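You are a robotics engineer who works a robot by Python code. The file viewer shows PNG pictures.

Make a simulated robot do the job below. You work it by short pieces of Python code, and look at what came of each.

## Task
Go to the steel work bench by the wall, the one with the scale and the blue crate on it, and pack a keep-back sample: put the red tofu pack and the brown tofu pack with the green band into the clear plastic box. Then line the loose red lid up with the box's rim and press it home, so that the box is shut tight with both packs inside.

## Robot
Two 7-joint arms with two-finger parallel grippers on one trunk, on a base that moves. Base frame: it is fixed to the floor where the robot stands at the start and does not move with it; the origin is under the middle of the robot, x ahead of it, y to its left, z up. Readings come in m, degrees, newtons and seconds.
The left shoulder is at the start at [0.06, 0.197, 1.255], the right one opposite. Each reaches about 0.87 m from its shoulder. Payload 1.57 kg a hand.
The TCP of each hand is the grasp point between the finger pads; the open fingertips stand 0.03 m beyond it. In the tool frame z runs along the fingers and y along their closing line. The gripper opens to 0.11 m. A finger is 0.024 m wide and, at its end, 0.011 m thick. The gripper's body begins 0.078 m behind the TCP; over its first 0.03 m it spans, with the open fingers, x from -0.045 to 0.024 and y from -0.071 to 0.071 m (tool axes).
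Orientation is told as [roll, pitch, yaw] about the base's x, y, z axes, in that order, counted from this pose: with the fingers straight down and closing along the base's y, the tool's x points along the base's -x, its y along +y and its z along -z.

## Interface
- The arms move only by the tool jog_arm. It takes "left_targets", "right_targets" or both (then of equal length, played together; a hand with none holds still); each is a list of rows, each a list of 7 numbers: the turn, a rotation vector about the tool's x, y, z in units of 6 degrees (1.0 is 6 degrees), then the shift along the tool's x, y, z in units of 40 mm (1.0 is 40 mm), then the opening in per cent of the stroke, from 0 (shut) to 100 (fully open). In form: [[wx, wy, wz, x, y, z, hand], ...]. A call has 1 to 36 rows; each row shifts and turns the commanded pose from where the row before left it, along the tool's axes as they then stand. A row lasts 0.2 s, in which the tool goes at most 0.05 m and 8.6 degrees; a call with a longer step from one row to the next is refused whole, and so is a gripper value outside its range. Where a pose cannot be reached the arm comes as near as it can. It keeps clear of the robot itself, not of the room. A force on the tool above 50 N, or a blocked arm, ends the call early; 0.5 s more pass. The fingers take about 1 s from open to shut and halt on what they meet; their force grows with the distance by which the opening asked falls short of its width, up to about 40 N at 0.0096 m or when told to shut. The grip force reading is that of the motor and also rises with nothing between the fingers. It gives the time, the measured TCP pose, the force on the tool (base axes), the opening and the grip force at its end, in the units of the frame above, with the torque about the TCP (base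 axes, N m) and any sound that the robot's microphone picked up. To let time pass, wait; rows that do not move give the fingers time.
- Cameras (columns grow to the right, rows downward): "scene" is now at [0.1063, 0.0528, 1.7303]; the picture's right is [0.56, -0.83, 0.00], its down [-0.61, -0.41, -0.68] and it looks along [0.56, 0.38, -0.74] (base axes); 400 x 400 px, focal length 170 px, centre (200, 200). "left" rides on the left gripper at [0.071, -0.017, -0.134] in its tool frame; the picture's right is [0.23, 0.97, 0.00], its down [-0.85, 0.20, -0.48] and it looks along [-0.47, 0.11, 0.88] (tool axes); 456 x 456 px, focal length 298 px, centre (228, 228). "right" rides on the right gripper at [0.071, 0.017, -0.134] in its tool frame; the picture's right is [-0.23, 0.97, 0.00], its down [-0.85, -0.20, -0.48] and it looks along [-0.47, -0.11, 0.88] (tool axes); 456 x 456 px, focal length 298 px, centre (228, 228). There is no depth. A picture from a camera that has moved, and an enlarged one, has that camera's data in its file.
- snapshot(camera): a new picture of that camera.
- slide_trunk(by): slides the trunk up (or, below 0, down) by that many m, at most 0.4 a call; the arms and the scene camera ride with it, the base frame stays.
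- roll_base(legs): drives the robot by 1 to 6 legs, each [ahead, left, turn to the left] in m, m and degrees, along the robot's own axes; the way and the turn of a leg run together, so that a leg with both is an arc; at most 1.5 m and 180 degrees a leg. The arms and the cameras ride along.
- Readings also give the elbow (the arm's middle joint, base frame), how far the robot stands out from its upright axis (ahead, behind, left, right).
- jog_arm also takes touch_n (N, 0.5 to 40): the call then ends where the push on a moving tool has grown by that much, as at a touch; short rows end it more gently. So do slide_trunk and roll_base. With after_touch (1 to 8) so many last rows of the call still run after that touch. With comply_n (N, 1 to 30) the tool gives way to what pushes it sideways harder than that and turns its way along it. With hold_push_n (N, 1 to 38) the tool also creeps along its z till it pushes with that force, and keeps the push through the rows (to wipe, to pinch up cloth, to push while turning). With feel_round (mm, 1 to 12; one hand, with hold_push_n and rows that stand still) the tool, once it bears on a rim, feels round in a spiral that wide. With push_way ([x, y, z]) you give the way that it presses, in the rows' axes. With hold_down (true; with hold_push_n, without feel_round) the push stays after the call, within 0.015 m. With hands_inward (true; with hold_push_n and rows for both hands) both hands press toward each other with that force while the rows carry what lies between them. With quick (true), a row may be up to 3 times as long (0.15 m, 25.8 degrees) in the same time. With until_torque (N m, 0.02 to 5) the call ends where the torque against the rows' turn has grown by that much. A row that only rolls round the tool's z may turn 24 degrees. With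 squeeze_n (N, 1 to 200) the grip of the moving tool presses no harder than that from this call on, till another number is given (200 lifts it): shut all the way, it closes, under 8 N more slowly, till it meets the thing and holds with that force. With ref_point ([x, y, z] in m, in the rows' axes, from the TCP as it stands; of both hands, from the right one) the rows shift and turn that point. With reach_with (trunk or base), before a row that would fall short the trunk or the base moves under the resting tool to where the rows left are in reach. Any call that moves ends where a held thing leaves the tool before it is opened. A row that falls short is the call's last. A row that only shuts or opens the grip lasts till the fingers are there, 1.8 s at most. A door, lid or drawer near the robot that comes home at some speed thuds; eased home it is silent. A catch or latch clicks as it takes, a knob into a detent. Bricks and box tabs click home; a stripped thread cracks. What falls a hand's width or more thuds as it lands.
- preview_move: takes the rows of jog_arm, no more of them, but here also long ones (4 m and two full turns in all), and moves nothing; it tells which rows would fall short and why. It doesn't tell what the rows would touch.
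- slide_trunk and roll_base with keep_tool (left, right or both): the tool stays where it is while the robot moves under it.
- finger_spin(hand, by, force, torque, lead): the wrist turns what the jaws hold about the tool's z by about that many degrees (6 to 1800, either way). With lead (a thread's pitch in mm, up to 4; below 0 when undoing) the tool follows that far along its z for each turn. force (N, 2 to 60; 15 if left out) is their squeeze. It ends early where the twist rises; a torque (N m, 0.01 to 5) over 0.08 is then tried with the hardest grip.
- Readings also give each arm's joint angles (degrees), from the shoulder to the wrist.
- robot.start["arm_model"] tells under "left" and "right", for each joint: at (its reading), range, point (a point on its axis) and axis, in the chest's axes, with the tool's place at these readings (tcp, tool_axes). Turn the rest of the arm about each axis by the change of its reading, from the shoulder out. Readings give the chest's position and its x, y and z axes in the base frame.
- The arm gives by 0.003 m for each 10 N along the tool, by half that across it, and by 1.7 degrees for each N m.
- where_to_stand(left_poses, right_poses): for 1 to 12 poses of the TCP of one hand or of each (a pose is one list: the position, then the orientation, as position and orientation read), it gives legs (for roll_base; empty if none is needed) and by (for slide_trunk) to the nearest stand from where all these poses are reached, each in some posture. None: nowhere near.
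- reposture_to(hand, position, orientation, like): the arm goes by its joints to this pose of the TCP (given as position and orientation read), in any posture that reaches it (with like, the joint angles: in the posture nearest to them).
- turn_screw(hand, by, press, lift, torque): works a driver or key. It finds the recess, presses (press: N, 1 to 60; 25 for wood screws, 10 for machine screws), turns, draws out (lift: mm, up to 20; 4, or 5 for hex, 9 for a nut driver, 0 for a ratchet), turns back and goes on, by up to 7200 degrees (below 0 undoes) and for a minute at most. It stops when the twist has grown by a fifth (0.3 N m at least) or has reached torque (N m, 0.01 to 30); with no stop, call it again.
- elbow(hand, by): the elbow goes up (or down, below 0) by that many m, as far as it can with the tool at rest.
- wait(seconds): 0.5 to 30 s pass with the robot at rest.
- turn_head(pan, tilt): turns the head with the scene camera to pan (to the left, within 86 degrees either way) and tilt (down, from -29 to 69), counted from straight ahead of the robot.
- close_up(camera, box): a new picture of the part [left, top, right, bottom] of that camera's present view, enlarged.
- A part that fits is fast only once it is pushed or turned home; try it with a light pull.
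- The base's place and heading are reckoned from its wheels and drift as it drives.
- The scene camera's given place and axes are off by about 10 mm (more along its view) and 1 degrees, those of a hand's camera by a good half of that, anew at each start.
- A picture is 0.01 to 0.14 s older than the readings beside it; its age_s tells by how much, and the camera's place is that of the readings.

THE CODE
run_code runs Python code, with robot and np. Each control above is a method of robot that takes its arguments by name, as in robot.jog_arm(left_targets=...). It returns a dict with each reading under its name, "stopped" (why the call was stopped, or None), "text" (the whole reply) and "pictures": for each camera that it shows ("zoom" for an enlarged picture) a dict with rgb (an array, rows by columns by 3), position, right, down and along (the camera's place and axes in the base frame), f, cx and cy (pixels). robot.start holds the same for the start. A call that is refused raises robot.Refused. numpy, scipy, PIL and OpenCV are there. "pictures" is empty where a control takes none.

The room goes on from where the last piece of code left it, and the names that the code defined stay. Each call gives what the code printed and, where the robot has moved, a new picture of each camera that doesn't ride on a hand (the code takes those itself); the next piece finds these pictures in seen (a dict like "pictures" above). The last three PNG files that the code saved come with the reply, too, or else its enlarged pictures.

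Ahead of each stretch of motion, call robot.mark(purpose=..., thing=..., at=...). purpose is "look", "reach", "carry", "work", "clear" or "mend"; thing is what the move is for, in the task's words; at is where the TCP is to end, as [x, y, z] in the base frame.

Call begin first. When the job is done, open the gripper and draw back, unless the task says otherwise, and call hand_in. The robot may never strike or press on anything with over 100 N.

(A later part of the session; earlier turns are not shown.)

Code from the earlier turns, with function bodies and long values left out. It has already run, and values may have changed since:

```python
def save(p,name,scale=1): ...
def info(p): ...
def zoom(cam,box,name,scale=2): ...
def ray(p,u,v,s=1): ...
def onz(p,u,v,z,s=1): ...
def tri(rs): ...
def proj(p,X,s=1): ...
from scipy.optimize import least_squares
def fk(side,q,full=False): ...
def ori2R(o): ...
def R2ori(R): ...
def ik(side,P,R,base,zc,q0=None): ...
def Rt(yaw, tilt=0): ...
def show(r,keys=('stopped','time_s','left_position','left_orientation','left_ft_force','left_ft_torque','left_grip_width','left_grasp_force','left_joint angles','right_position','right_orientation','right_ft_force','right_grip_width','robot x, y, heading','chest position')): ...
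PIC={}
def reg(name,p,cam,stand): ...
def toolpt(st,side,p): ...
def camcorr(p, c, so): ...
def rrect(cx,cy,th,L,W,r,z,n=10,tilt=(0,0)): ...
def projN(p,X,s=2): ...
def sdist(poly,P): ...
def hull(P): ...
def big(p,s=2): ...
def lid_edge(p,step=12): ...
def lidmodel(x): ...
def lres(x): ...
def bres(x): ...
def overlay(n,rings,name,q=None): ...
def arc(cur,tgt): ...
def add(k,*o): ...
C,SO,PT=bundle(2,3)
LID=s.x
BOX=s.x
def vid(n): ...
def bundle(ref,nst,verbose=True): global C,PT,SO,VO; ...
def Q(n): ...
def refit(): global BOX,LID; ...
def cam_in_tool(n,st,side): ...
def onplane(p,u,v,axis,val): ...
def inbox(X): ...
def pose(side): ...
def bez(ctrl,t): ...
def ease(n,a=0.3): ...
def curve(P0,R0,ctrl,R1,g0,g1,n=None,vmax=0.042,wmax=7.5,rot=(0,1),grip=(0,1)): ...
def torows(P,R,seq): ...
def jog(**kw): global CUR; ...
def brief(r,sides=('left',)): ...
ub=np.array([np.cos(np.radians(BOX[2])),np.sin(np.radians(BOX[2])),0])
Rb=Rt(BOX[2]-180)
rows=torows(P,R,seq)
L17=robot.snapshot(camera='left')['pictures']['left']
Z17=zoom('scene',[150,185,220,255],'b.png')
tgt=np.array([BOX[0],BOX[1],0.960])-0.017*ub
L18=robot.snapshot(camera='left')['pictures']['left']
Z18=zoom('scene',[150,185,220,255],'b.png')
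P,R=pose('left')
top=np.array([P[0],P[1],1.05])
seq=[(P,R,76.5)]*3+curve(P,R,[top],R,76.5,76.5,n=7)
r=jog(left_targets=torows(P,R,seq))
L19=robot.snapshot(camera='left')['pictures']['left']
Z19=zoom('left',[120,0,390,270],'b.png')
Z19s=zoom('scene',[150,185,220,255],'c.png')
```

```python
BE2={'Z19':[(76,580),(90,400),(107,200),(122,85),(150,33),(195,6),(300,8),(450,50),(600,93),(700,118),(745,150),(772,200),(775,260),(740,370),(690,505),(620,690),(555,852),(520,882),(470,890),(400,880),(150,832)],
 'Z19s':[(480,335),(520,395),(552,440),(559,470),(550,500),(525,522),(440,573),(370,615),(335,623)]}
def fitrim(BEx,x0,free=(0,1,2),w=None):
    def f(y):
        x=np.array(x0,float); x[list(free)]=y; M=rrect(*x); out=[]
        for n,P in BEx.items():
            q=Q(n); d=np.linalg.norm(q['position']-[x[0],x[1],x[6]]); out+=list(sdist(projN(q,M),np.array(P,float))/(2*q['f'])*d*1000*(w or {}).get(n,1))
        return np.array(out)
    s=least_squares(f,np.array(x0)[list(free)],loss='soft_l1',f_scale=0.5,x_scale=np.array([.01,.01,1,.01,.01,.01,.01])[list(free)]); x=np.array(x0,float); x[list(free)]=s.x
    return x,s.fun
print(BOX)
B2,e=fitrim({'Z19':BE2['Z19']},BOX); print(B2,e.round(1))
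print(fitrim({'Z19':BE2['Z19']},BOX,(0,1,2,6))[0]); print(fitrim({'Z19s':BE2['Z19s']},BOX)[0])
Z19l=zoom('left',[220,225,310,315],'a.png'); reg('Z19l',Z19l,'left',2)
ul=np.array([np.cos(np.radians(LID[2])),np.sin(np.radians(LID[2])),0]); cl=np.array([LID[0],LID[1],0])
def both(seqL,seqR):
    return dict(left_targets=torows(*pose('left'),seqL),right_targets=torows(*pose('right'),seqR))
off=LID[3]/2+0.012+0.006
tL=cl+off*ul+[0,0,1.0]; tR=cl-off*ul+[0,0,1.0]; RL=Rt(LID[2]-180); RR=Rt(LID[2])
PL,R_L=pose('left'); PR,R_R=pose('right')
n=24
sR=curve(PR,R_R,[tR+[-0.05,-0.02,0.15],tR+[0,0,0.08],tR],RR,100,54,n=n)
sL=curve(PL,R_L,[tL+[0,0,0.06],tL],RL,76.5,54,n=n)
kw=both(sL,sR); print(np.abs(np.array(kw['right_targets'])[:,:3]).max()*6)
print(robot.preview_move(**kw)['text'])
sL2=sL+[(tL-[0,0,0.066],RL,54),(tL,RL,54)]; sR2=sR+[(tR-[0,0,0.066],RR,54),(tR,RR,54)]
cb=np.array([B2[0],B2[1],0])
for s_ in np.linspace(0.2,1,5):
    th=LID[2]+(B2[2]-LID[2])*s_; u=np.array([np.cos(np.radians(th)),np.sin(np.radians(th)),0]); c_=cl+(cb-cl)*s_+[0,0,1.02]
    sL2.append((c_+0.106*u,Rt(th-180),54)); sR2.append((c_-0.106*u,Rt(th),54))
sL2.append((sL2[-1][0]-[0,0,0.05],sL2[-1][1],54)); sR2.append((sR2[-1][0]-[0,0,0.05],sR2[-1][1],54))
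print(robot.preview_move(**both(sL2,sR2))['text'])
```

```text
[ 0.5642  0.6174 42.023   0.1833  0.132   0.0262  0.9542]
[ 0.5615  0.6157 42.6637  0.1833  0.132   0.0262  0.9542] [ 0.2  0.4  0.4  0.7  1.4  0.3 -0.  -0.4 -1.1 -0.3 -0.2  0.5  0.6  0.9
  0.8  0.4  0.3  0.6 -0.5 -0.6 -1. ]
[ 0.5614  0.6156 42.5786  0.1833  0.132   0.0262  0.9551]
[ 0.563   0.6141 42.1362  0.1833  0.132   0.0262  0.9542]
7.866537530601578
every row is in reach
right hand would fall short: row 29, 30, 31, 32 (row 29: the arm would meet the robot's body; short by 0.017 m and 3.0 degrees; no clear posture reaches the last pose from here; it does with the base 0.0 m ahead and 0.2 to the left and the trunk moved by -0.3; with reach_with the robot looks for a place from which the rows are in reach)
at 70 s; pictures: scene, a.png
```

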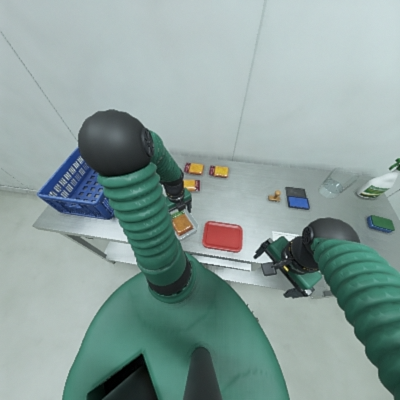

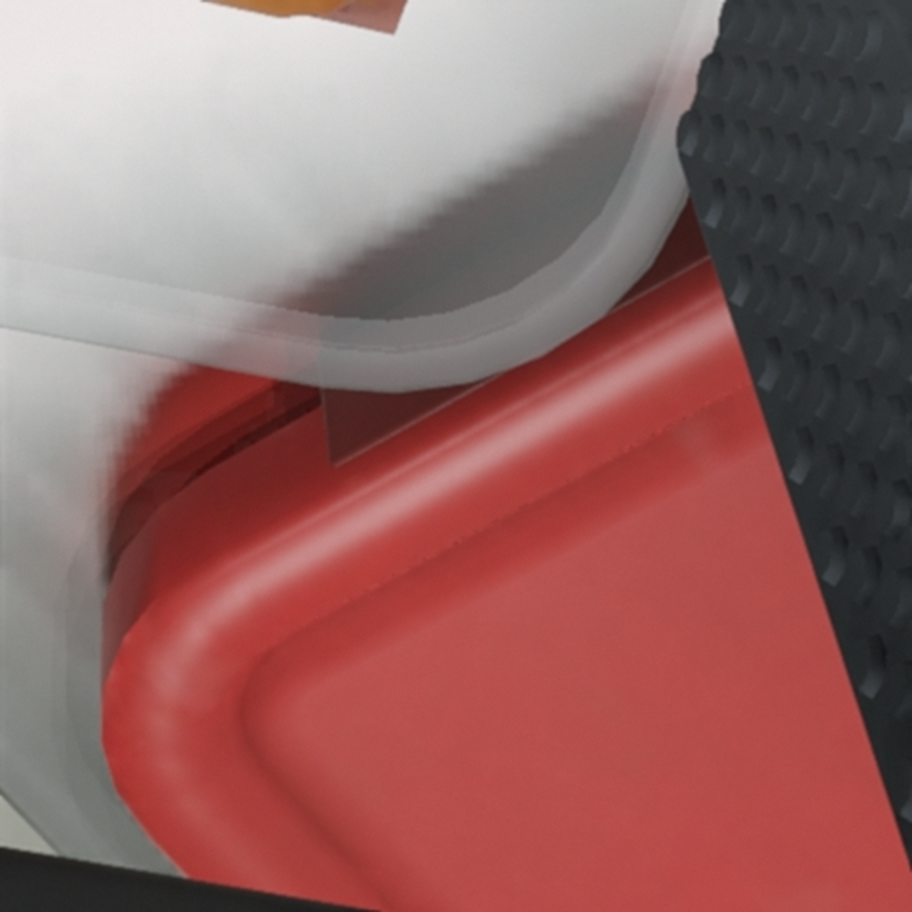

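```python
BOX=fitrim({'Z19':BE2['Z19']},BOX,(0,1,2))[0]
ub=np.array([np.cos(np.radians(BOX[2])),np.sin(np.radians(BOX[2])),0]); vb=np.array([-ub[1],ub[0],0])
pr=cb-0.106*ub+[0,0,0.98]; pl=cb+0.106*ub+[0,0,0.98]
PL,R_L=pose('left'); PR,R_R=pose('right')
def pv(L=None,R=None):
    kw={}
    if L: kw['left_targets']=torows(*pose('left'),L)
    if R: kw['right_targets']=torows(*pose('right'),R)
    return robot.preview_move(**kw)['text']
Rp=Rt(BOX[2]); 
print('A',pv([(np.array([0.45,0.95,1.3]),Rt(-60),50)]*3,[(tR,RR,54),(pr+[0,0,0.04],Rp,54),(pr,Rp,54)]))
print('B',pv(None,[(tR,RR,54),(pr+[0,0,0.04],Rp,54),(pr,Rp,54)]))
print('C',pv([(tL,RL,54),(pl+[0,0,0.04],Rt(BOX[2]-180),54),(pl,Rt(BOX[2]-180),54)],None))
print('D',robot.where_to_stand(right_poses=[[*pr,0,0,BOX[2]],[*(tR-[0,0,0.066]),0,0,LID[2]]])['text'])
print('E',robot.where_to_stand(left_poses=[[*pl,0,0,BOX[2]-180],[*(tL-[0,0,0.066]),0,0,LID[2]-180]],right_poses=[[*pr,0,0,BOX[2]],[*(tR-[0,0,0.066]),0,0,LID[2]]])['text'])
print('F',pv([(tL,RL,54),(tL,RL,54)],[(tR,RR,54),(tR+[0,0.1,0],RR,54)]))
print('G',pv([(tL,RL,54),(tL,RL,54)],[(tR,RR,54),(tR+[0,0.03,0],RR,54)]))
```

```text
A right hand would fall short: row 2, 3 (row 2: the arm would meet the robot's body; short by 0.132 m and 24.0 degrees; no clear posture reaches the last pose from here; it does with the base 0.0 m ahead and 0.2 to the left and the trunk moved by -0.3; with reach_with the robot looks for a place from which the rows are in reach)
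B right hand would fall short: row 2, 3 (row 2: the arm would meet the robot's body; short by 0.132 m and 24.0 degrees; no clear posture reaches the last pose from here; it does with the base 0.0 m ahead and 0.2 to the left and the trunk moved by -0.3; with reach_with the robot looks for a place from which the rows are in reach)
C every row is in reach
D legs: [[0.0, 0.0, 30.0]]
by: 0.0
E legs: [[0.0, 0.0, 30.0]]
by: 0.0
F every row is in reach
G every row is in reach
at 70 s; pictures: scene
```

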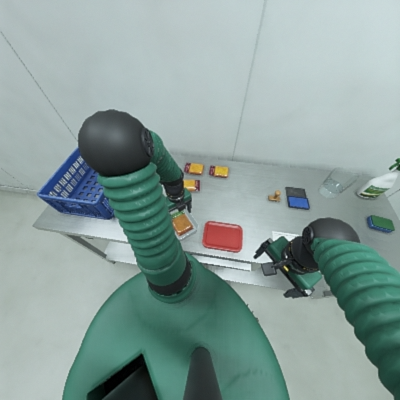

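```python
import re
def short(t):
    if t.startswith('every'): return 'ok'
    m=re.search(r'row \d+: (.*?); short by ([\d.]+)',t); return (m.group(1)[-14:],m.group(2)) if m else t[:80]
for z in (1.0,1.2):
  for x in (0.36,0.44,0.50,0.56):
    print(z,x,[(y,short(pv(None,[(np.array([x,0.28,z]),Rt(66),54),(np.array([x,y,z]),Rt(66),54)]))) for y in (0.40,0.46,0.55)])
```

```text
1.0 0.36 [(0.4, ("e robot's body", '0.015')), (0.46, ("e robot's body", '0.075')), (0.55, ("e robot's body", '0.165'))]
1.0 0.44 [(0.4, 'ok'), (0.46, 'ok'), (0.55, ("e robot's body", '0.089'))]
1.0 0.5 [(0.4, 'ok'), (0.46, ("e robot's body", '0.043')), (0.55, ("e robot's body", '0.133'))]
1.0 0.56 [(0.4, ("e robot's body", '0.06')), (0.46, ("e robot's body", '0.123')), (0.55, ("e robot's body", '0.213'))]
1.2 0.36 [(0.4, 'ok'), (0.46, ("e robot's body", '0.041')), (0.55, ("e robot's body", '0.131'))]
1.2 0.44 [(0.4, 'ok'), (0.46, ("e robot's body", '0.011')), (0.55, ("e robot's body", '0.101'))]
1.2 0.5 [(0.4, ("e robot's body", '0.01')), (0.46, ("e robot's body", '0.068')), (0.55, ("e robot's body", '0.158'))]
1.2 0.56 [(0.4, ("e robot's body", '0.006')), (0.46, ("e robot's body", '0.006')), (0.55, ("e robot's body", '0.006'))]
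at 70 s; pictures: scene
```

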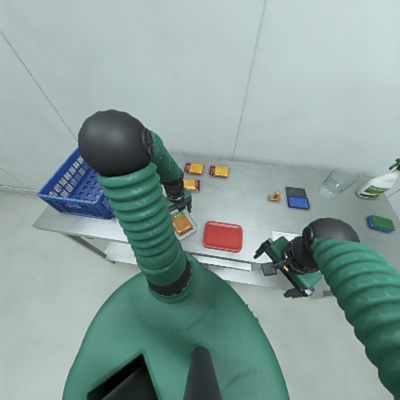

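```python
robot.mark(purpose='reach',thing='red lid (turn the base so that both hands reach lid and box)',at=[0.553,0.605,1.048])
r=robot.roll_base(legs=[[0,0,30]],keep_tool='left'); CUR=r; brief(r,('left','right')); print(r['robot x, y, heading'])
robot.mark(purpose='look',thing='red lid and clear plastic box',at=r['left_position'])
r=robot.turn_head(pan=28,tilt=58); CUR=r; ST20=r; brief(r,('left','right'))
L20=robot.snapshot(camera='left')['pictures']['left']; reg('L20',L20,'left',3)
R20=robot.snapshot(camera='right')['pictures']['right']; reg('R20',R20,'right',3); save(R20,'b.png',2)
Z20=zoom('left',[120,0,390,270],'a.png'); reg('Z20',Z20,'left',3)
Z20s=zoom('scene',[140,165,260,285],'c.png'); reg('Z20s',Z20s,'scene',3)
```

```text
t 74.6 stopped None
left [0.5546, 0.6046, 1.0487] [0.4, -0.1, -138.2] F [-0.5, -0.4, 0.2] T [0.02, -0.06, 0.0] w 0.0838 gf 0.0 q [46.9, 25.4, 36.6, 125.4, -25.1, 36.0, -112.6]
right [0.3949, 0.4119, 1.1954] [0.0, 0.1, -18.2] F [0.8, 0.9, 0.5] T [0.0, -0.02, -0.01] w 0.11 gf 0.1 q [-44.9, 4.9, 0.3, 114.6, 0.0, 60.5, 45.2]
chest [0.0903, 0.4582, 1.2536] []
[0.0868, 0.4622, -18.5]
t 75.9 stopped None
left [0.5546, 0.6047, 1.0487] [0.5, -0.1, -138.3] F [-0.5, 0.5, -0.7] T [-0.05, -0.01, 0.03] w 0.0838 gf 0.0 q [47.0, 25.4, 36.6, 125.4, -25.1, 36.0, -112.6]
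right [0.3948, 0.4119, 1.1954] [0.0, 0.1, -18.2] F [0.8, -0.3, -0.1] T [-0.02, 0.0, -0.01] w 0.11 gf 0.0 q [-44.9, 4.9, 0.3, 114.6, 0.0, 60.6, 45.2]
chest [0.0903, 0.4582, 1.2536] []
at 76 s; pictures: scene, b.png, a.png, c.png
```

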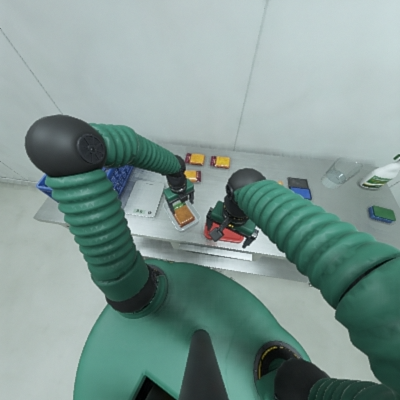

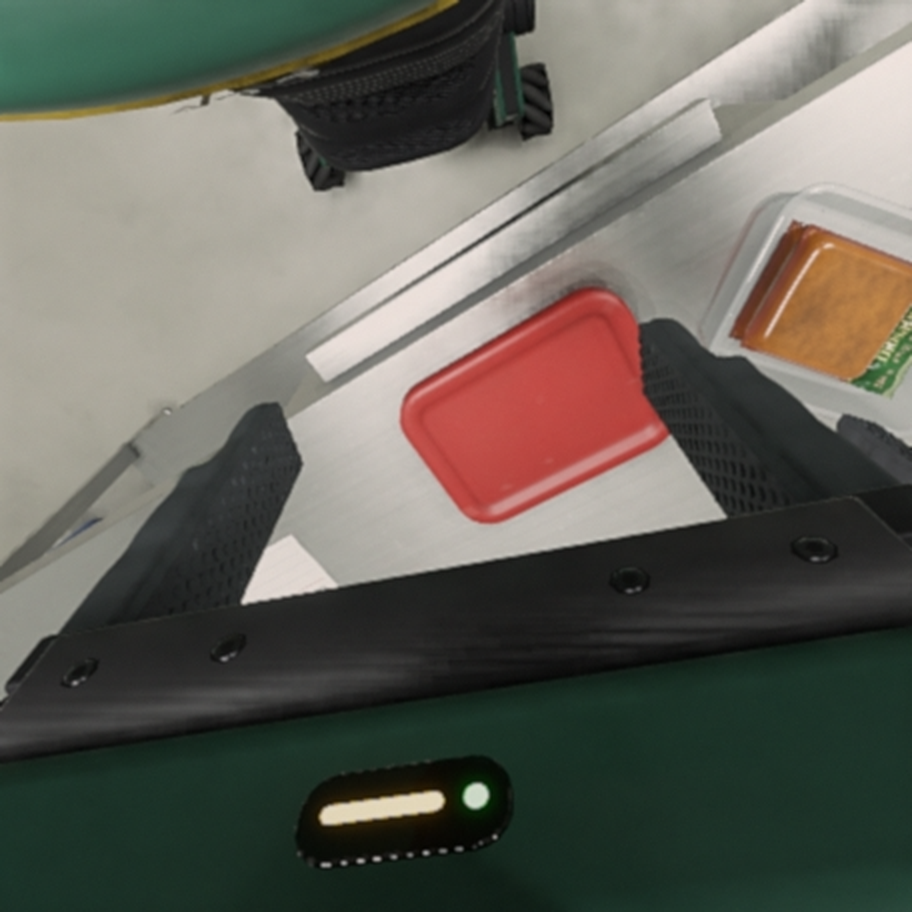

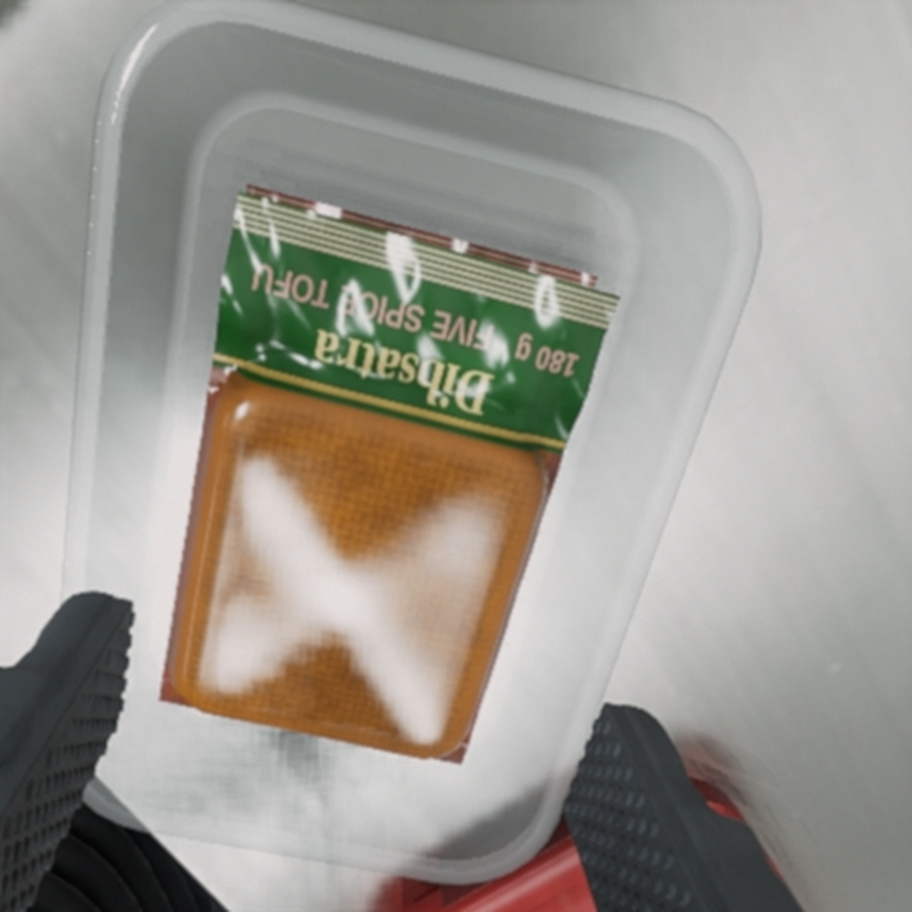

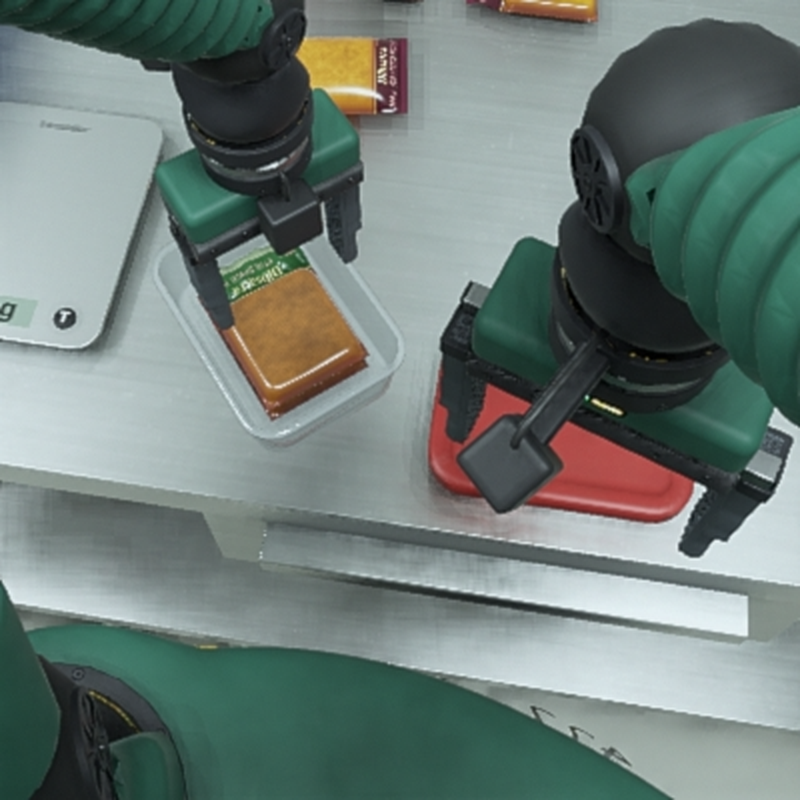

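```python
SO=np.vstack([SO[:3],np.zeros(3)])
BE2['Z20']=[(63,580),(77,400),(93,200),(106,80),(135,28),(175,3),(290,2),(450,46),(600,88),(690,112),(733,145),(758,195),(761,255),(728,365),(680,497),(610,685),(545,845),(510,875),(460,885),(395,876),(150,828)]
B3,e=fitrim({'Z20':BE2['Z20']},BOX); print(B3,e.round(1))
Z20r=zoom('right',[185,130,345,290],'a.png'); reg('Z20r',Z20r,'right',3)
def fitlid(LEx,x0,free=(0,1,2)):
    def f(y):
        x=np.array(x0,float); x[list(free)]=y; M=lidmodel(x); out=[]
        for n,P in LEx.items():
            q=Q(n); d=np.linalg.norm(q['position']-[x[0],x[1],x[6]]); out+=list(sdist(hull(projN(q,M)),np.array(P,float))/(2*q['f'])*d*1000)
        return np.array(out)
    s=least_squares(f,np.array(x0)[list(free)],loss='soft_l1',f_scale=0.3,x_scale=np.array([.01,.01,1,.01,.01,.01,.01,.01,.05,.05])[list(free)]); x=np.array(x0,float); x[list(free)]=s.x
    return x,s.fun
L3_,e=fitlid({'Z20r':lid_edge(Z20r)},LID); print(LID,L3_,np.median(np.abs(e)))
M=lidmodel(L3_); overlay('Z20r',[M[:40],M[80:]],'a.png')
```

```text
[ 0.5613  0.6158 42.3905  0.1833  0.132   0.0262  0.9542] [ 0.1  0.2  0.1  0.7  0.9 -0.2 -0.1 -0.2 -0.5 -0.1 -0.2  0.1  0.2  0.8
  0.8  0.6 -0.  -0.  -0.8 -0.9 -1.8]
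[ 0.5307  0.3964 90.5814  0.1881  0.1379  0.0296  0.9038  0.9237 -0.0026
  0.0085] [ 0.532   0.3982 90.8889  0.1881  0.1379  0.0296  0.9038  0.9237 -0.0026
  0.0085] 0.44776726844101367
at 76 s; pictures: a.png
```

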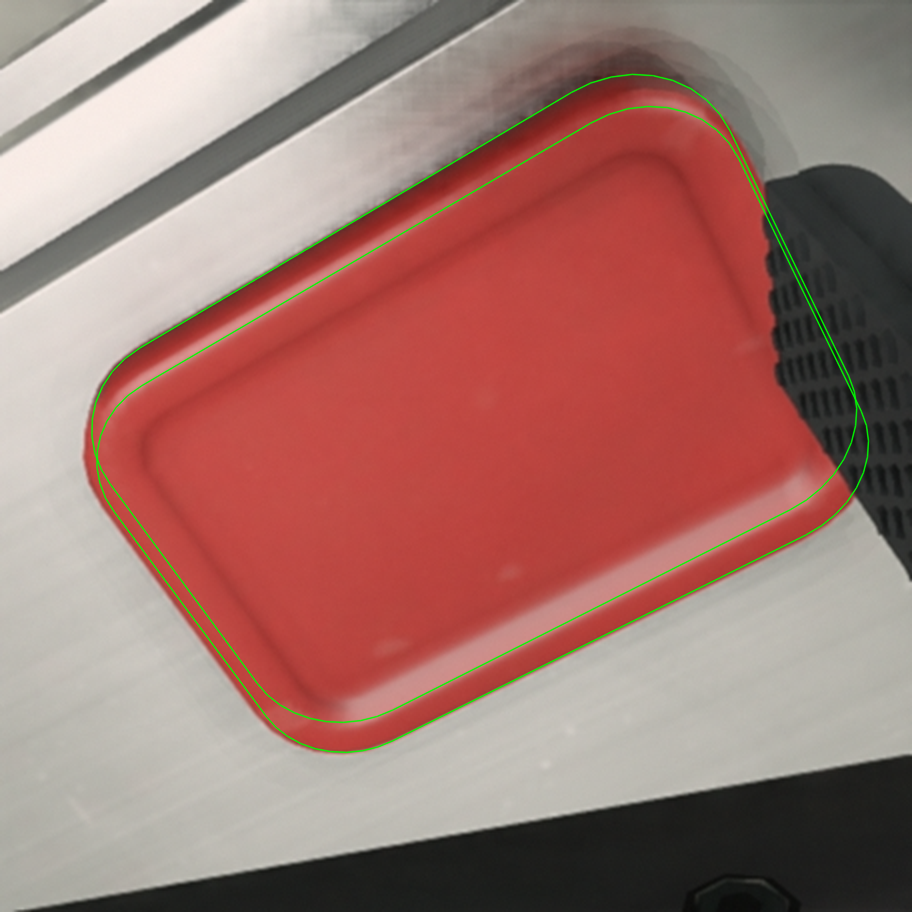

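```python
BOX=B3.copy(); LID[:3]=[0.531,0.397,90.6]
ub=np.array([np.cos(np.radians(BOX[2])),np.sin(np.radians(BOX[2])),0]); vb=np.array([-ub[1],ub[0],0]); cb=np.array([BOX[0],BOX[1],0])
ul=np.array([np.cos(np.radians(LID[2])),np.sin(np.radians(LID[2])),0]); cl=np.array([LID[0],LID[1],0])
off=LID[3]/2+0.012+0.005
tL=cl+off*ul+[0,0,1.0]; tR=cl-off*ul+[0,0,1.0]; RL=Rt(LID[2]-180); RR=Rt(LID[2])
PL,R_L=pose('left'); PR,R_R=pose('right')
n=20
sR=curve(PR,R_R,[tR+[-0.05,0.01,0.17],tR+[0,0,0.09],tR],RR,100,62,n=n,grip=(0.1,0.7))
sL=[(PL,R_L,76.5)]*6+curve(PL,R_L,[tL+[0,0,0.06],tL],RL,76.5,62,n=n-6,grip=(0,0.3))
kw=both(sL,sR); print(np.abs(np.array(kw['right_targets'])[:,:3]).max()*6, min(np.linalg.norm((a[0]-b[0])[:2]) for a,b in zip(sL,sR)))
t1=robot.preview_move(**kw)['text']; print(t1)
sL2=sL+[(tL-[0,0,0.066],RL,62),(tL,RL,62)]; sR2=sR+[(tR-[0,0,0.066],RR,62),(tR,RR,62)]
for s_ in np.linspace(0.2,1,5):
    th=LID[2]+(BOX[2]-LID[2])*s_; u=np.array([np.cos(np.radians(th)),np.sin(np.radians(th)),0]); c_=cl+(cb-cl)*s_+[0,0,1.025]
    sL2.append((c_+0.106*u,Rt(th-180),62)); sR2.append((c_-0.106*u,Rt(th),62))
sL2.append((sL2[-1][0]-[0,0,0.055],sL2[-1][1],62)); sR2.append((sR2[-1][0]-[0,0,0.055],sR2[-1][1],62))
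t2=robot.preview_move(**both(sL2,sR2))['text']; print(t2)
if t1.startswith('every') and t2.startswith('every'):
    robot.mark(purpose='reach',thing='red lid',at=[float(tR[0]),float(tR[1]),0.934])
    r=jog(**kw); brief(r,('left','right')); ST21=r; print(tL,tR)
    L21=robot.snapshot(camera='left')['pictures']['left']; reg('L21',L21,'left',3)
    R21=robot.snapshot(camera='right')['pictures']['right']; reg('R21',R21,'right',3)
    M=lidmodel(LID); overlay('L21',[M[:40],M[80:],rrect(*BOX)],'a.png'); overlay('R21',[M[:40],M[80:]],'b.png')
```

```text
7.411277988609736 0.22210575170003588
every row is in reach
every row is in reach
t 81.0 stopped None
left [0.528, 0.5076, 0.9997] [0.2, -0.1, -89.5] F [-0.1, 0.1, 0.1] T [-0.02, 0.0, 0.02] w 0.069 gf 0.0 q [15.4, 29.8, 19.8, 127.1, -22.6, 26.1, -49.0]
right [0.5317, 0.2845, 1.0023] [0.2, 0.3, 90.6] F [0.0, -0.6, 0.0] T [0.02, -0.03, -0.01] w 0.0679 gf 0.0 q [-15.0, 40.9, 9.8, 101.4, -10.7, 38.7, -78.0]
chest [0.0905, 0.4581, 1.2528] ["left joints allow a turn about the tool's z of: [160.0, -220.0]", "right joints allow a turn about the tool's z of: [70.0, -130.0]"]
[0.5298 0.508  1.    ] [0.5322 0.286  1.    ]
at 81 s; pictures: scene, a.png, b.png
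```

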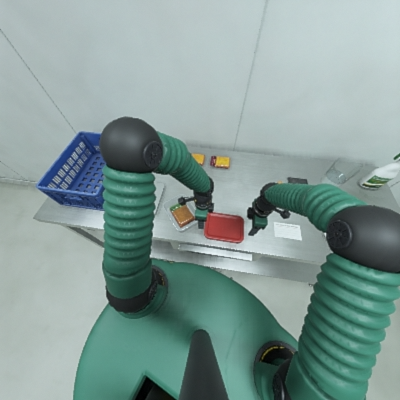

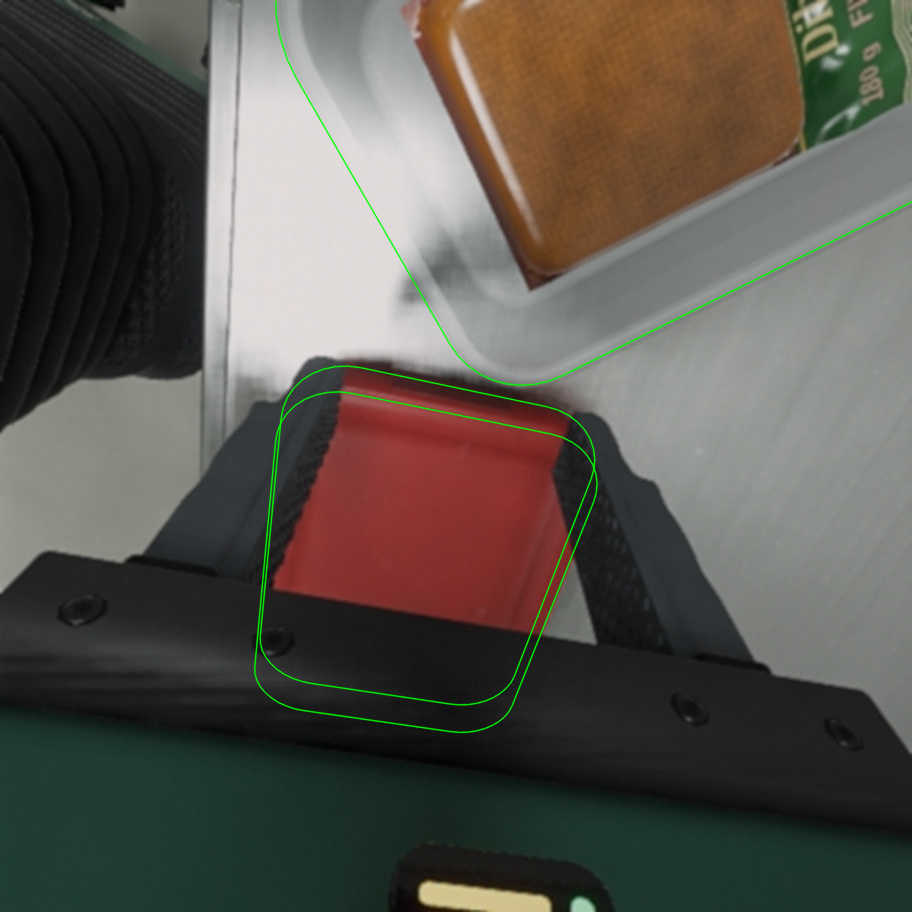

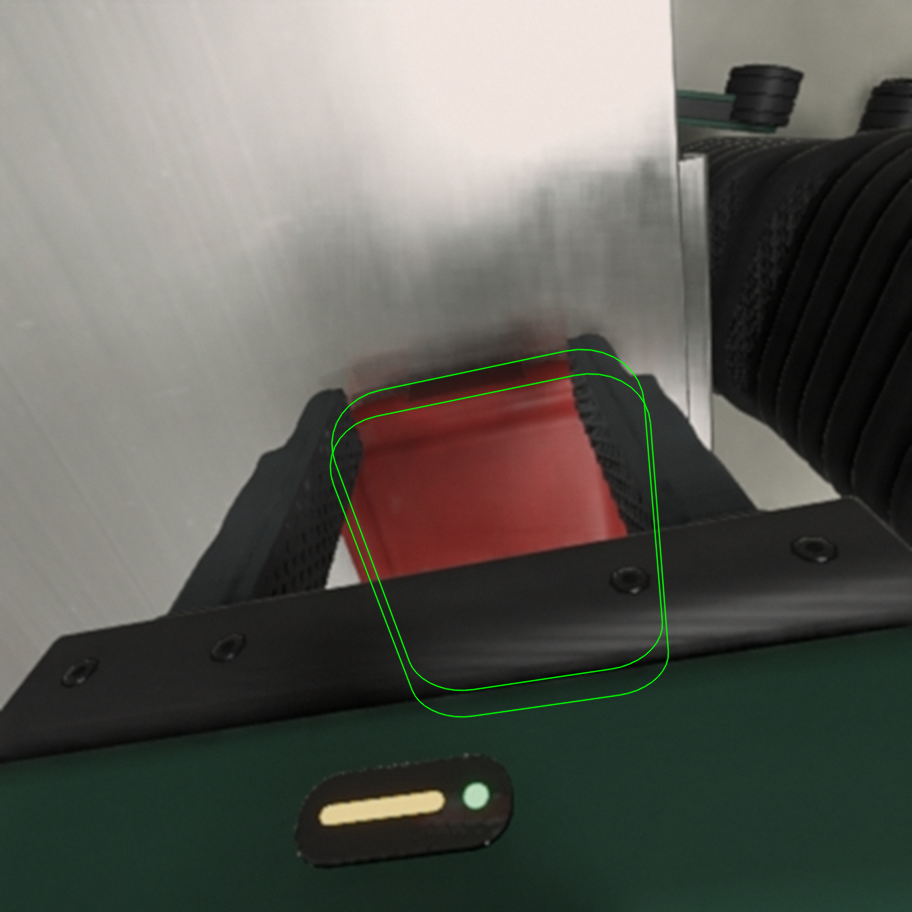

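```python
Z21l=zoom('left',[140,130,310,300],'a.png'); reg('Z21l',Z21l,'left',3)
Z21r=zoom('right',[150,130,320,300],'b.png'); reg('Z21r',Z21r,'right',3)
Z21s=zoom('scene',[165,180,275,290],'c.png'); reg('Z21s',Z21s,'scene',3)
for n,side in (('Z21l','left'),('Z21r','right')):
    w=ST21[side+'_grip_width']/2
    print(n,[proj(Q(n),toolpt(ST21,side,[x,y,0.028]),2).round() for y in(-w,w) for x in (0.011,-0.011)])
```

```text
Z21l [array([191., 276.]), array([164., 458.]), array([812., 410.]), array([751., 578.])]
Z21r [array([116., 337.]), array([175., 509.]), array([733., 204.]), array([759., 391.])]
at 81 s; pictures: a.png, b.png, c.png
```

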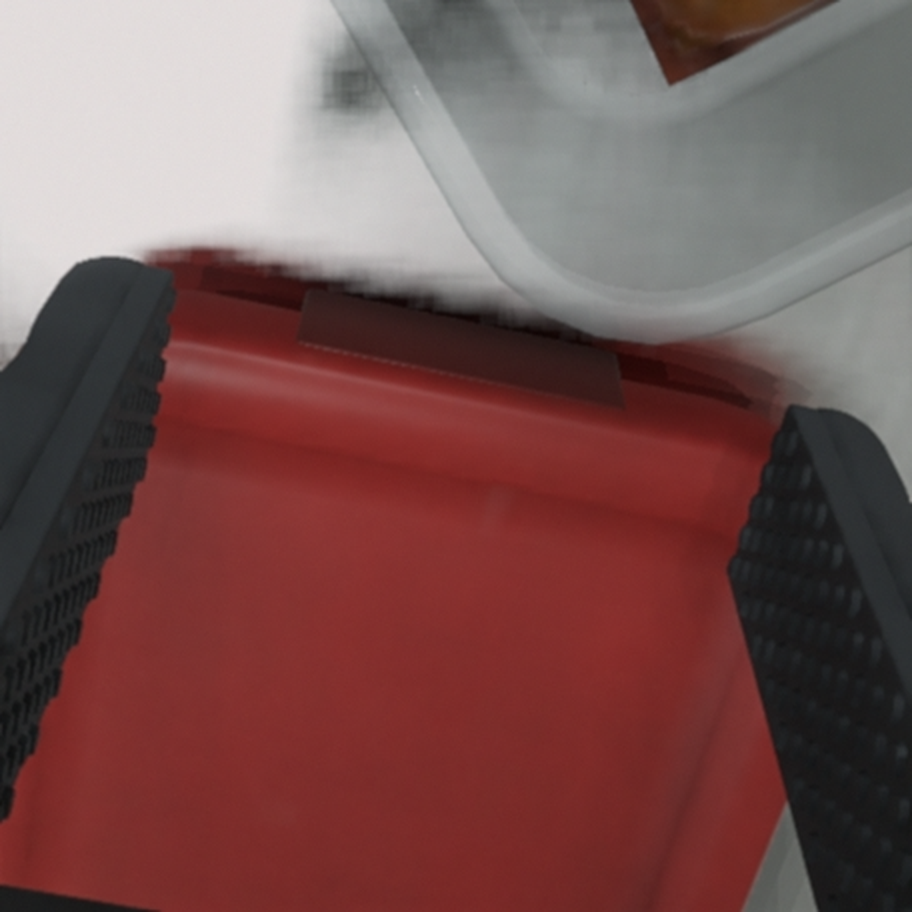

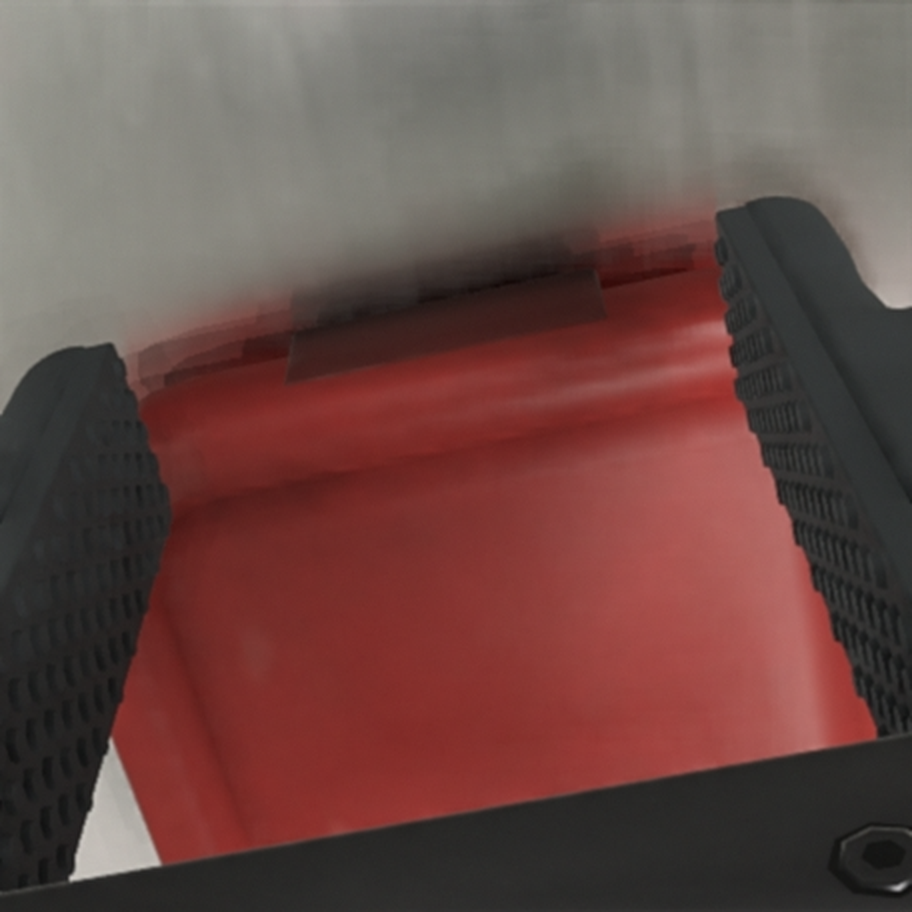

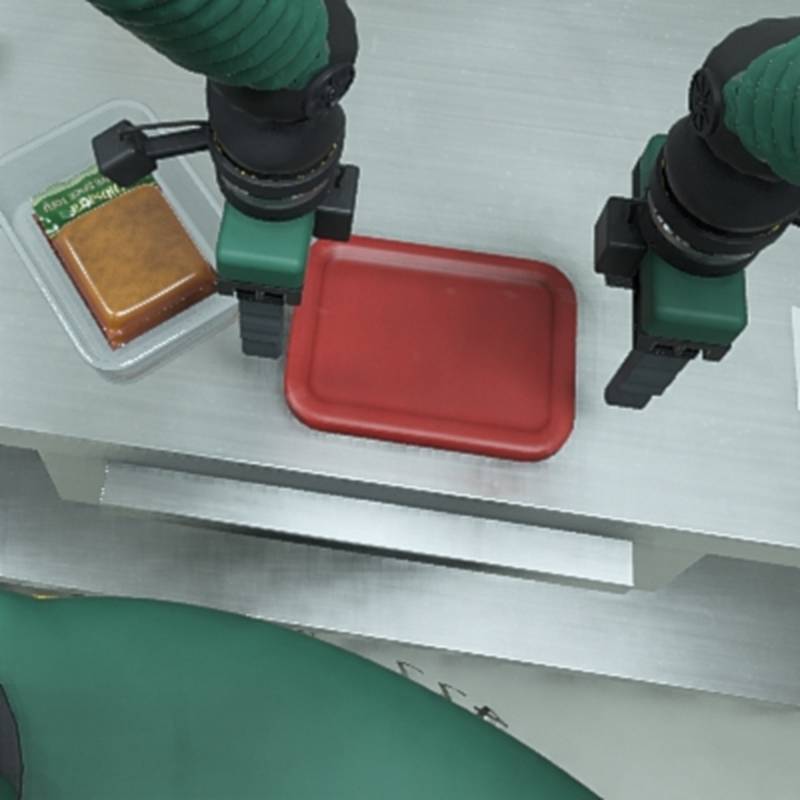

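```python
# tool-fixed features: pad tip corners, four screws, front edge of the gripper's body
def full(n,u,v,ref):
    p=PIC[n][0]; return ((u/2-p['cx'])/p['f']*298+228)*2,((v/2-p['cy'])/p['f']*298+228)*2
TF={'left':dict(tips=[(271,347,1,-0.055),(640,427,1,0.055),(614,484,-1,0.055),(*full('Z21l',172,271,0),1,-0.0342),(*full('Z21l',790,407,0),1,0.0342),(*full('Z21l',728,569,0),-1,0.0342)],
                screws=[(82,610),(272,641),(689,708),(844,733)],edge=[(150,563),(450,615),(750,668)]),
    'right':dict(tips=[(276,403,1,-0.055),(301,463,-1,-0.055),(640,325,1,0.055),(*full('Z21r',110,345,0),1,-0.034),(*full('Z21r',168,505,0),-1,-0.034),(*full('Z21r',718,212,0),1,0.034)],
                screws=[(80,672),(228,648),(629,580),(814,549)],edge=[(150,620),(450,568),(750,515)])}
def nominal(side):
    st,p=ST21,{'left':L21,'right':R21}[side]; R=ori2R(st[side+'_orientation']); P=np.array(st[side+'_position'])
    return dict(p,position=R.T@(np.array(p['position'])-P),right=R.T@np.array(p['right']),down=R.T@np.array(p['down']),along=R.T@np.array(p['along']))
for s_ in ('left','right'): print(s_,nominal(s_)['position'],nominal(s_)['along'])
def tres(x):
    out=[]; hx,zt,y1,y2,zs=x[12:17]
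    for i,side in enumerate(('left','right')):
        c=x[6*i:6*i+6]; q=camcorr(nominal(side),c,np.zeros(3)); T=TF[side]
        for u,v,sx,y in T['tips']: out+=list((proj(q,[sx*hx,y,zt],2)-[u,v])/2)
        for (u,v),y in zip(T['screws'],(-y2,-y1,y1,y2)): out+=list((proj(q,[0.024,y,zs],2)-[u,v])/2)
        for u,v in T['edge']: out.append((onplane(q,u,v,0,0.024)[2]+0.078)/0.001)
        out+=list((c[:3]-C[side][:3])/np.radians(0.2))+list((c[3:]-C[side][3:])/0.004)
    out+=[(hx-0.0115)/0.001,(zt-0.029)/0.001]
    return np.array(out)
s=least_squares(tres,np.r_[C['left'],C['right'],0.011,0.029,0.02,0.04,-0.083],x_scale=0.01); print(s.cost,s.x[12:])
for i,side in enumerate(('left','right')): print(side,'old',np.degrees(C[side][:3]),C[side][3:]*1000,'new',np.degrees(s.x[6*i:6*i+3]),s.x[6*i+3:6*i+6]*1000)
print(s.fun.round(1))
CN={'left':s.x[:6].copy(),'right':s.x[6:12].copy()}
for z in (0.910,0.914):
  for nm,cc in (('old',C),('new',CN)):
    print(z,nm,[onz(camcorr(Z21l,cc['left'],np.zeros(3)),u,v,z,2)[:2] for u,v in [(299,342),(624,409)]],[onz(camcorr(Z21r,cc['right'],np.zeros(3)),u,v,z,2)[:2] for u,v in [(286,382),(607,318)]])
```

```text
left [ 0.0708 -0.0167 -0.1347] [-0.4657  0.1063  0.8786]
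right [ 0.0698  0.0164 -0.1343] [-0.4651 -0.1091  0.8784]
5.8332555186597626 [ 0.0107  0.0298  0.0235  0.0428 -0.086 ]
left old [ 0.0235 -0.2757 -0.0222] [-0.0158 -3.5262 -0.3211] new [-0.0409 -0.3597  0.0892] [ 2.7183 -3.9963  1.0739]
right old [-0.3699  0.0304 -0.3492] [-2.3502  2.2165 -0.0064] new [-0.4835  0.1972 -0.3293] [-1.9089  0.7284 -2.034 ]
[-0.5 -0.2 -0.3 -0.8  0.3  0.6 -0.3  0.6 -0.8 -0.2  0.1  0.1  0.2 -0.6
  0.3 -0.5  0.   0.3  0.1  0.6  0.3  0.3  0.2 -0.3 -0.4  0.6  0.7 -0.1
  0.3  0.2 -0.1 -0.2 -0.2  0.7 -0.3  0.7 -0.   0.4  0.8  0.1  0.6 -0.4
  0.5  0.  -0.1  0.2 -0.  -0.4 -0.1 -0.4 -0.6 -0.6 -0.6  0.8  0.1  0.1
 -0.4 -0.5 -0.8  0.8]
0.91 old [array([0.5046, 0.4875]), array([0.5549, 0.4883])] [array([0.5604, 0.3088]), array([0.5101, 0.3089])]
0.91 new [array([0.5071, 0.4882]), array([0.5571, 0.4889])] [array([0.5591, 0.3078]), array([0.5086, 0.3079])]
0.914 old [array([0.5047, 0.4892]), array([0.5541, 0.4899])] [array([0.5597, 0.3072]), array([0.5103, 0.3073])]
0.914 new [array([0.5072, 0.4899]), array([0.5563, 0.4905])] [array([0.5584, 0.3062]), array([0.5087, 0.3062])]
at 81 s; pictures: none, as the robot has not moved
```

```python
C.update(CN)
BE2['Z21l']=[(333,5),(400,120),(470,238),(520,293),(580,327),(655,344),(720,333),(810,290),(905,247)]
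print(fitrim({'Z20':BE2['Z20']},BOX)[0],fitrim({'Z20':BE2['Z20']},BOX,(0,1,2,6))[0])
BOX,e=fitrim({'Z20':BE2['Z20'],'Z21l':BE2['Z21l']},BOX,(0,1,2,6)); print(BOX,e.round(1))
LID[:3]=[0.5328,0.398,90.6]; cl=np.array([LID[0],LID[1],0])
off=LID[3]/2+0.011+0.0045
tL=cl+off*ul+[0,0,0.934]; tR=cl-off*ul+[0,0,0.934]
fc=np.array([(tL+RL@np.array([x,y,0]))[:2] for x in(-0.012,0.012) for y in (-0.05,-0.034,0.034,0.05)])
cl_=sdist(rrect(*BOX)[:,:2],fc); print('finger to box rim',cl_)
if cl_.min()>0.003:
    PL,R_L=pose('left'); PR,R_R=pose('right')
    sL=curve(PL,R_L,[tL+[0,0,0.055],tL+[0,0,0.04],tL],RL,62,62,n=7); sR=curve(PR,R_R,[tR+[0,0,0.04],tR],RR,62,62,n=7)
    robot.mark(purpose='reach',thing='red lid',at=tR.tolist())
    r=jog(**both(sL,sR)); brief(r,('left','right')); ST22=r; print(tL,tR)
    L22=robot.snapshot(camera='left')['pictures']['left']; reg('L22',L22,'left',3); save(L22,'a.png',2)
    R22=robot.snapshot(camera='right')['pictures']['right']; reg('R22',R22,'right',3); save(R22,'b.png',2)
```

```text
[ 0.5628  0.6138 42.1892  0.1833  0.132   0.0262  0.9542] [ 0.5631  0.6139 42.2633  0.1833  0.132   0.0262  0.9528]
[ 0.5635  0.6141 42.5777  0.1833  0.132   0.0262  0.9521] [ 0.6  0.4  0.   0.5  0.7 -0.4 -0.3 -0.7 -1.2 -0.8 -0.5  0.1  0.5  1.2
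  1.1  0.6  0.1  0.4 -0.  -0.  -1.2 -2.1 -2.1 -2.  -1.7 -1.2 -0.1  0.1
 -0.   0.5]
finger to box rim [0.0491 0.0373 0.0243 0.0333 0.033  0.0211 0.0047 0.0154]
t 82.8 stopped None
left [0.5325, 0.5091, 0.9346] [-0.2, 0.0, -89.5] F [0.7, 0.3, 0.0] T [0.03, -0.01, 0.0] w 0.069 gf 0.0 q [9.1, 41.1, 12.1, 124.3, -27.9, 17.0, -44.4]
right [0.5321, 0.2886, 0.9329] [0.0, 0.2, 90.5] F [0.1, -0.6, 0.8] T [0.01, 0.02, 0.0] w 0.0679 gf 0.0 q [-16.8, 50.5, 8.1, 99.2, -12.6, 31.0, -75.9]
chest [0.091, 0.4581, 1.2528] ["left joints allow a turn about the tool's z of: [160.0, -230.0]", "right joints allow a turn about the tool's z of: [60.0, -130.0]"]
[0.5317 0.5075 0.934 ] [0.5339 0.2885 0.934 ]
at 83 s; pictures: scene, a.png, b.png
```

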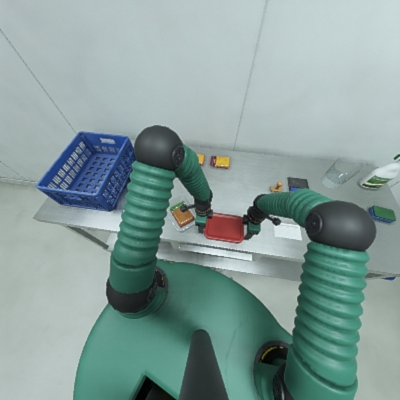

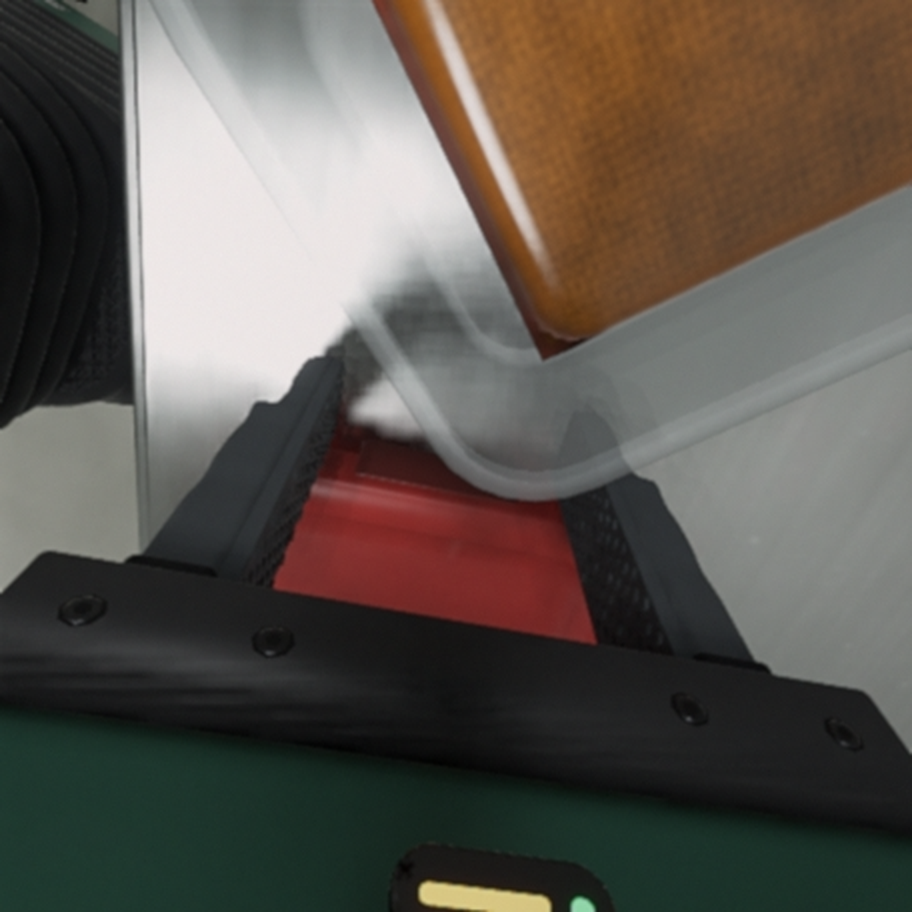

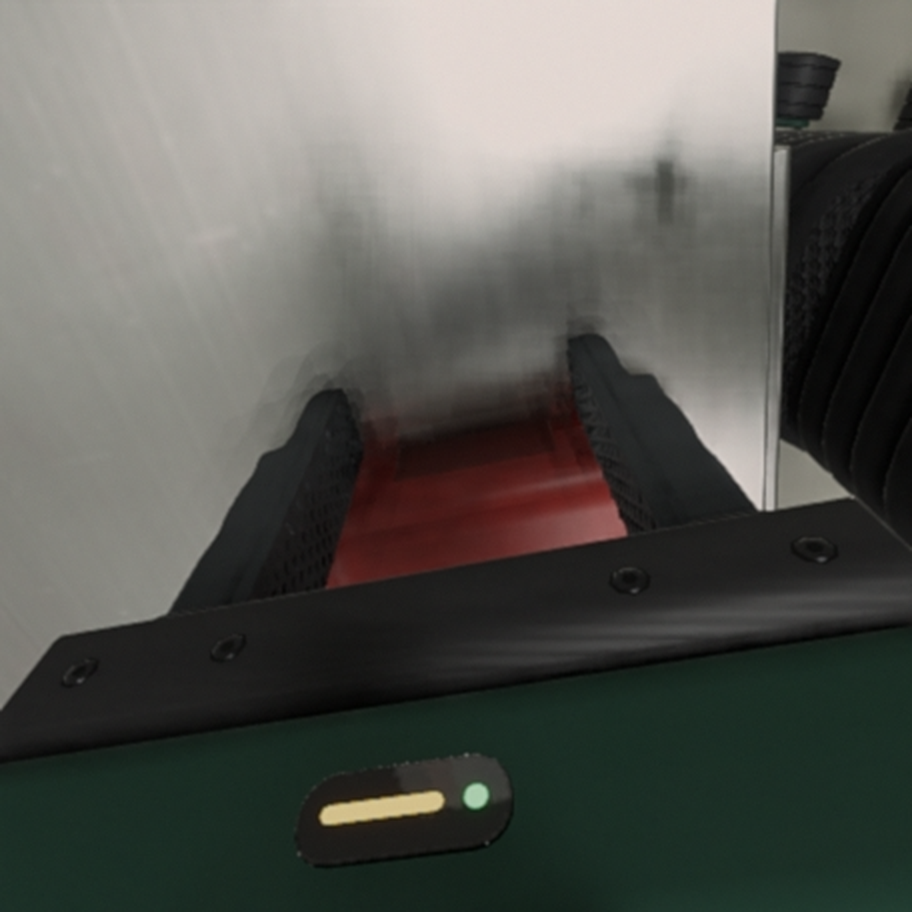

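```python
robot.mark(purpose='reach',thing='red lid',at=[0.533,0.293,0.934])
still=[[0,0,0,0,0,0,62]]*7
r=jog(left_targets=still,right_targets=still,hold_push_n=6,hands_inward=True); brief(r,('left','right')); ST23=r
L23=robot.snapshot(camera='left')['pictures']['left']; reg('L23',L23,'left',3)
R23=robot.snapshot(camera='right')['pictures']['right']; reg('R23',R23,'right',3)
Z23l=zoom('left',[140,150,320,330],'a.png'); reg('Z23l',Z23l,'left',3)
Z23r=zoom('right',[145,140,325,320],'b.png'); reg('Z23r',Z23r,'right',3)
Z23s=zoom('scene',[180,185,270,275],'c.png'); reg('Z23s',Z23s,'scene',3)
```

```text
t 84.3 stopped None
left [0.532, 0.5053, 0.9346] [-0.2, 0.3, -89.5] F [-0.3, 5.4, -1.0] T [0.08, -0.05, -0.04] w 0.069 gf 0.1 q [8.2, 41.2, 11.9, 124.0, -27.8, 17.5, -43.8]
right [0.5335, 0.292, 0.9333] [-0.2, 0.2, 90.5] F [0.1, -5.7, -0.3] T [-0.06, 0.06, -0.04] w 0.068 gf 0.8 q [-17.2, 50.4, 8.1, 99.5, -12.7, 30.6, -75.4]
chest [0.0909, 0.4581, 1.2528] ['left_mean force: [-0.07, 4.22, -0.19]', 'right_mean force: [0.02, -4.27, -0.22]', "left joints allow a turn about the tool's z of: [160.0, -220.0]", "right joints allow a turn about the tool's z of: [60.0, -130.0]"]
at 84 s; pictures: scene, a.png, b.png, c.png
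```

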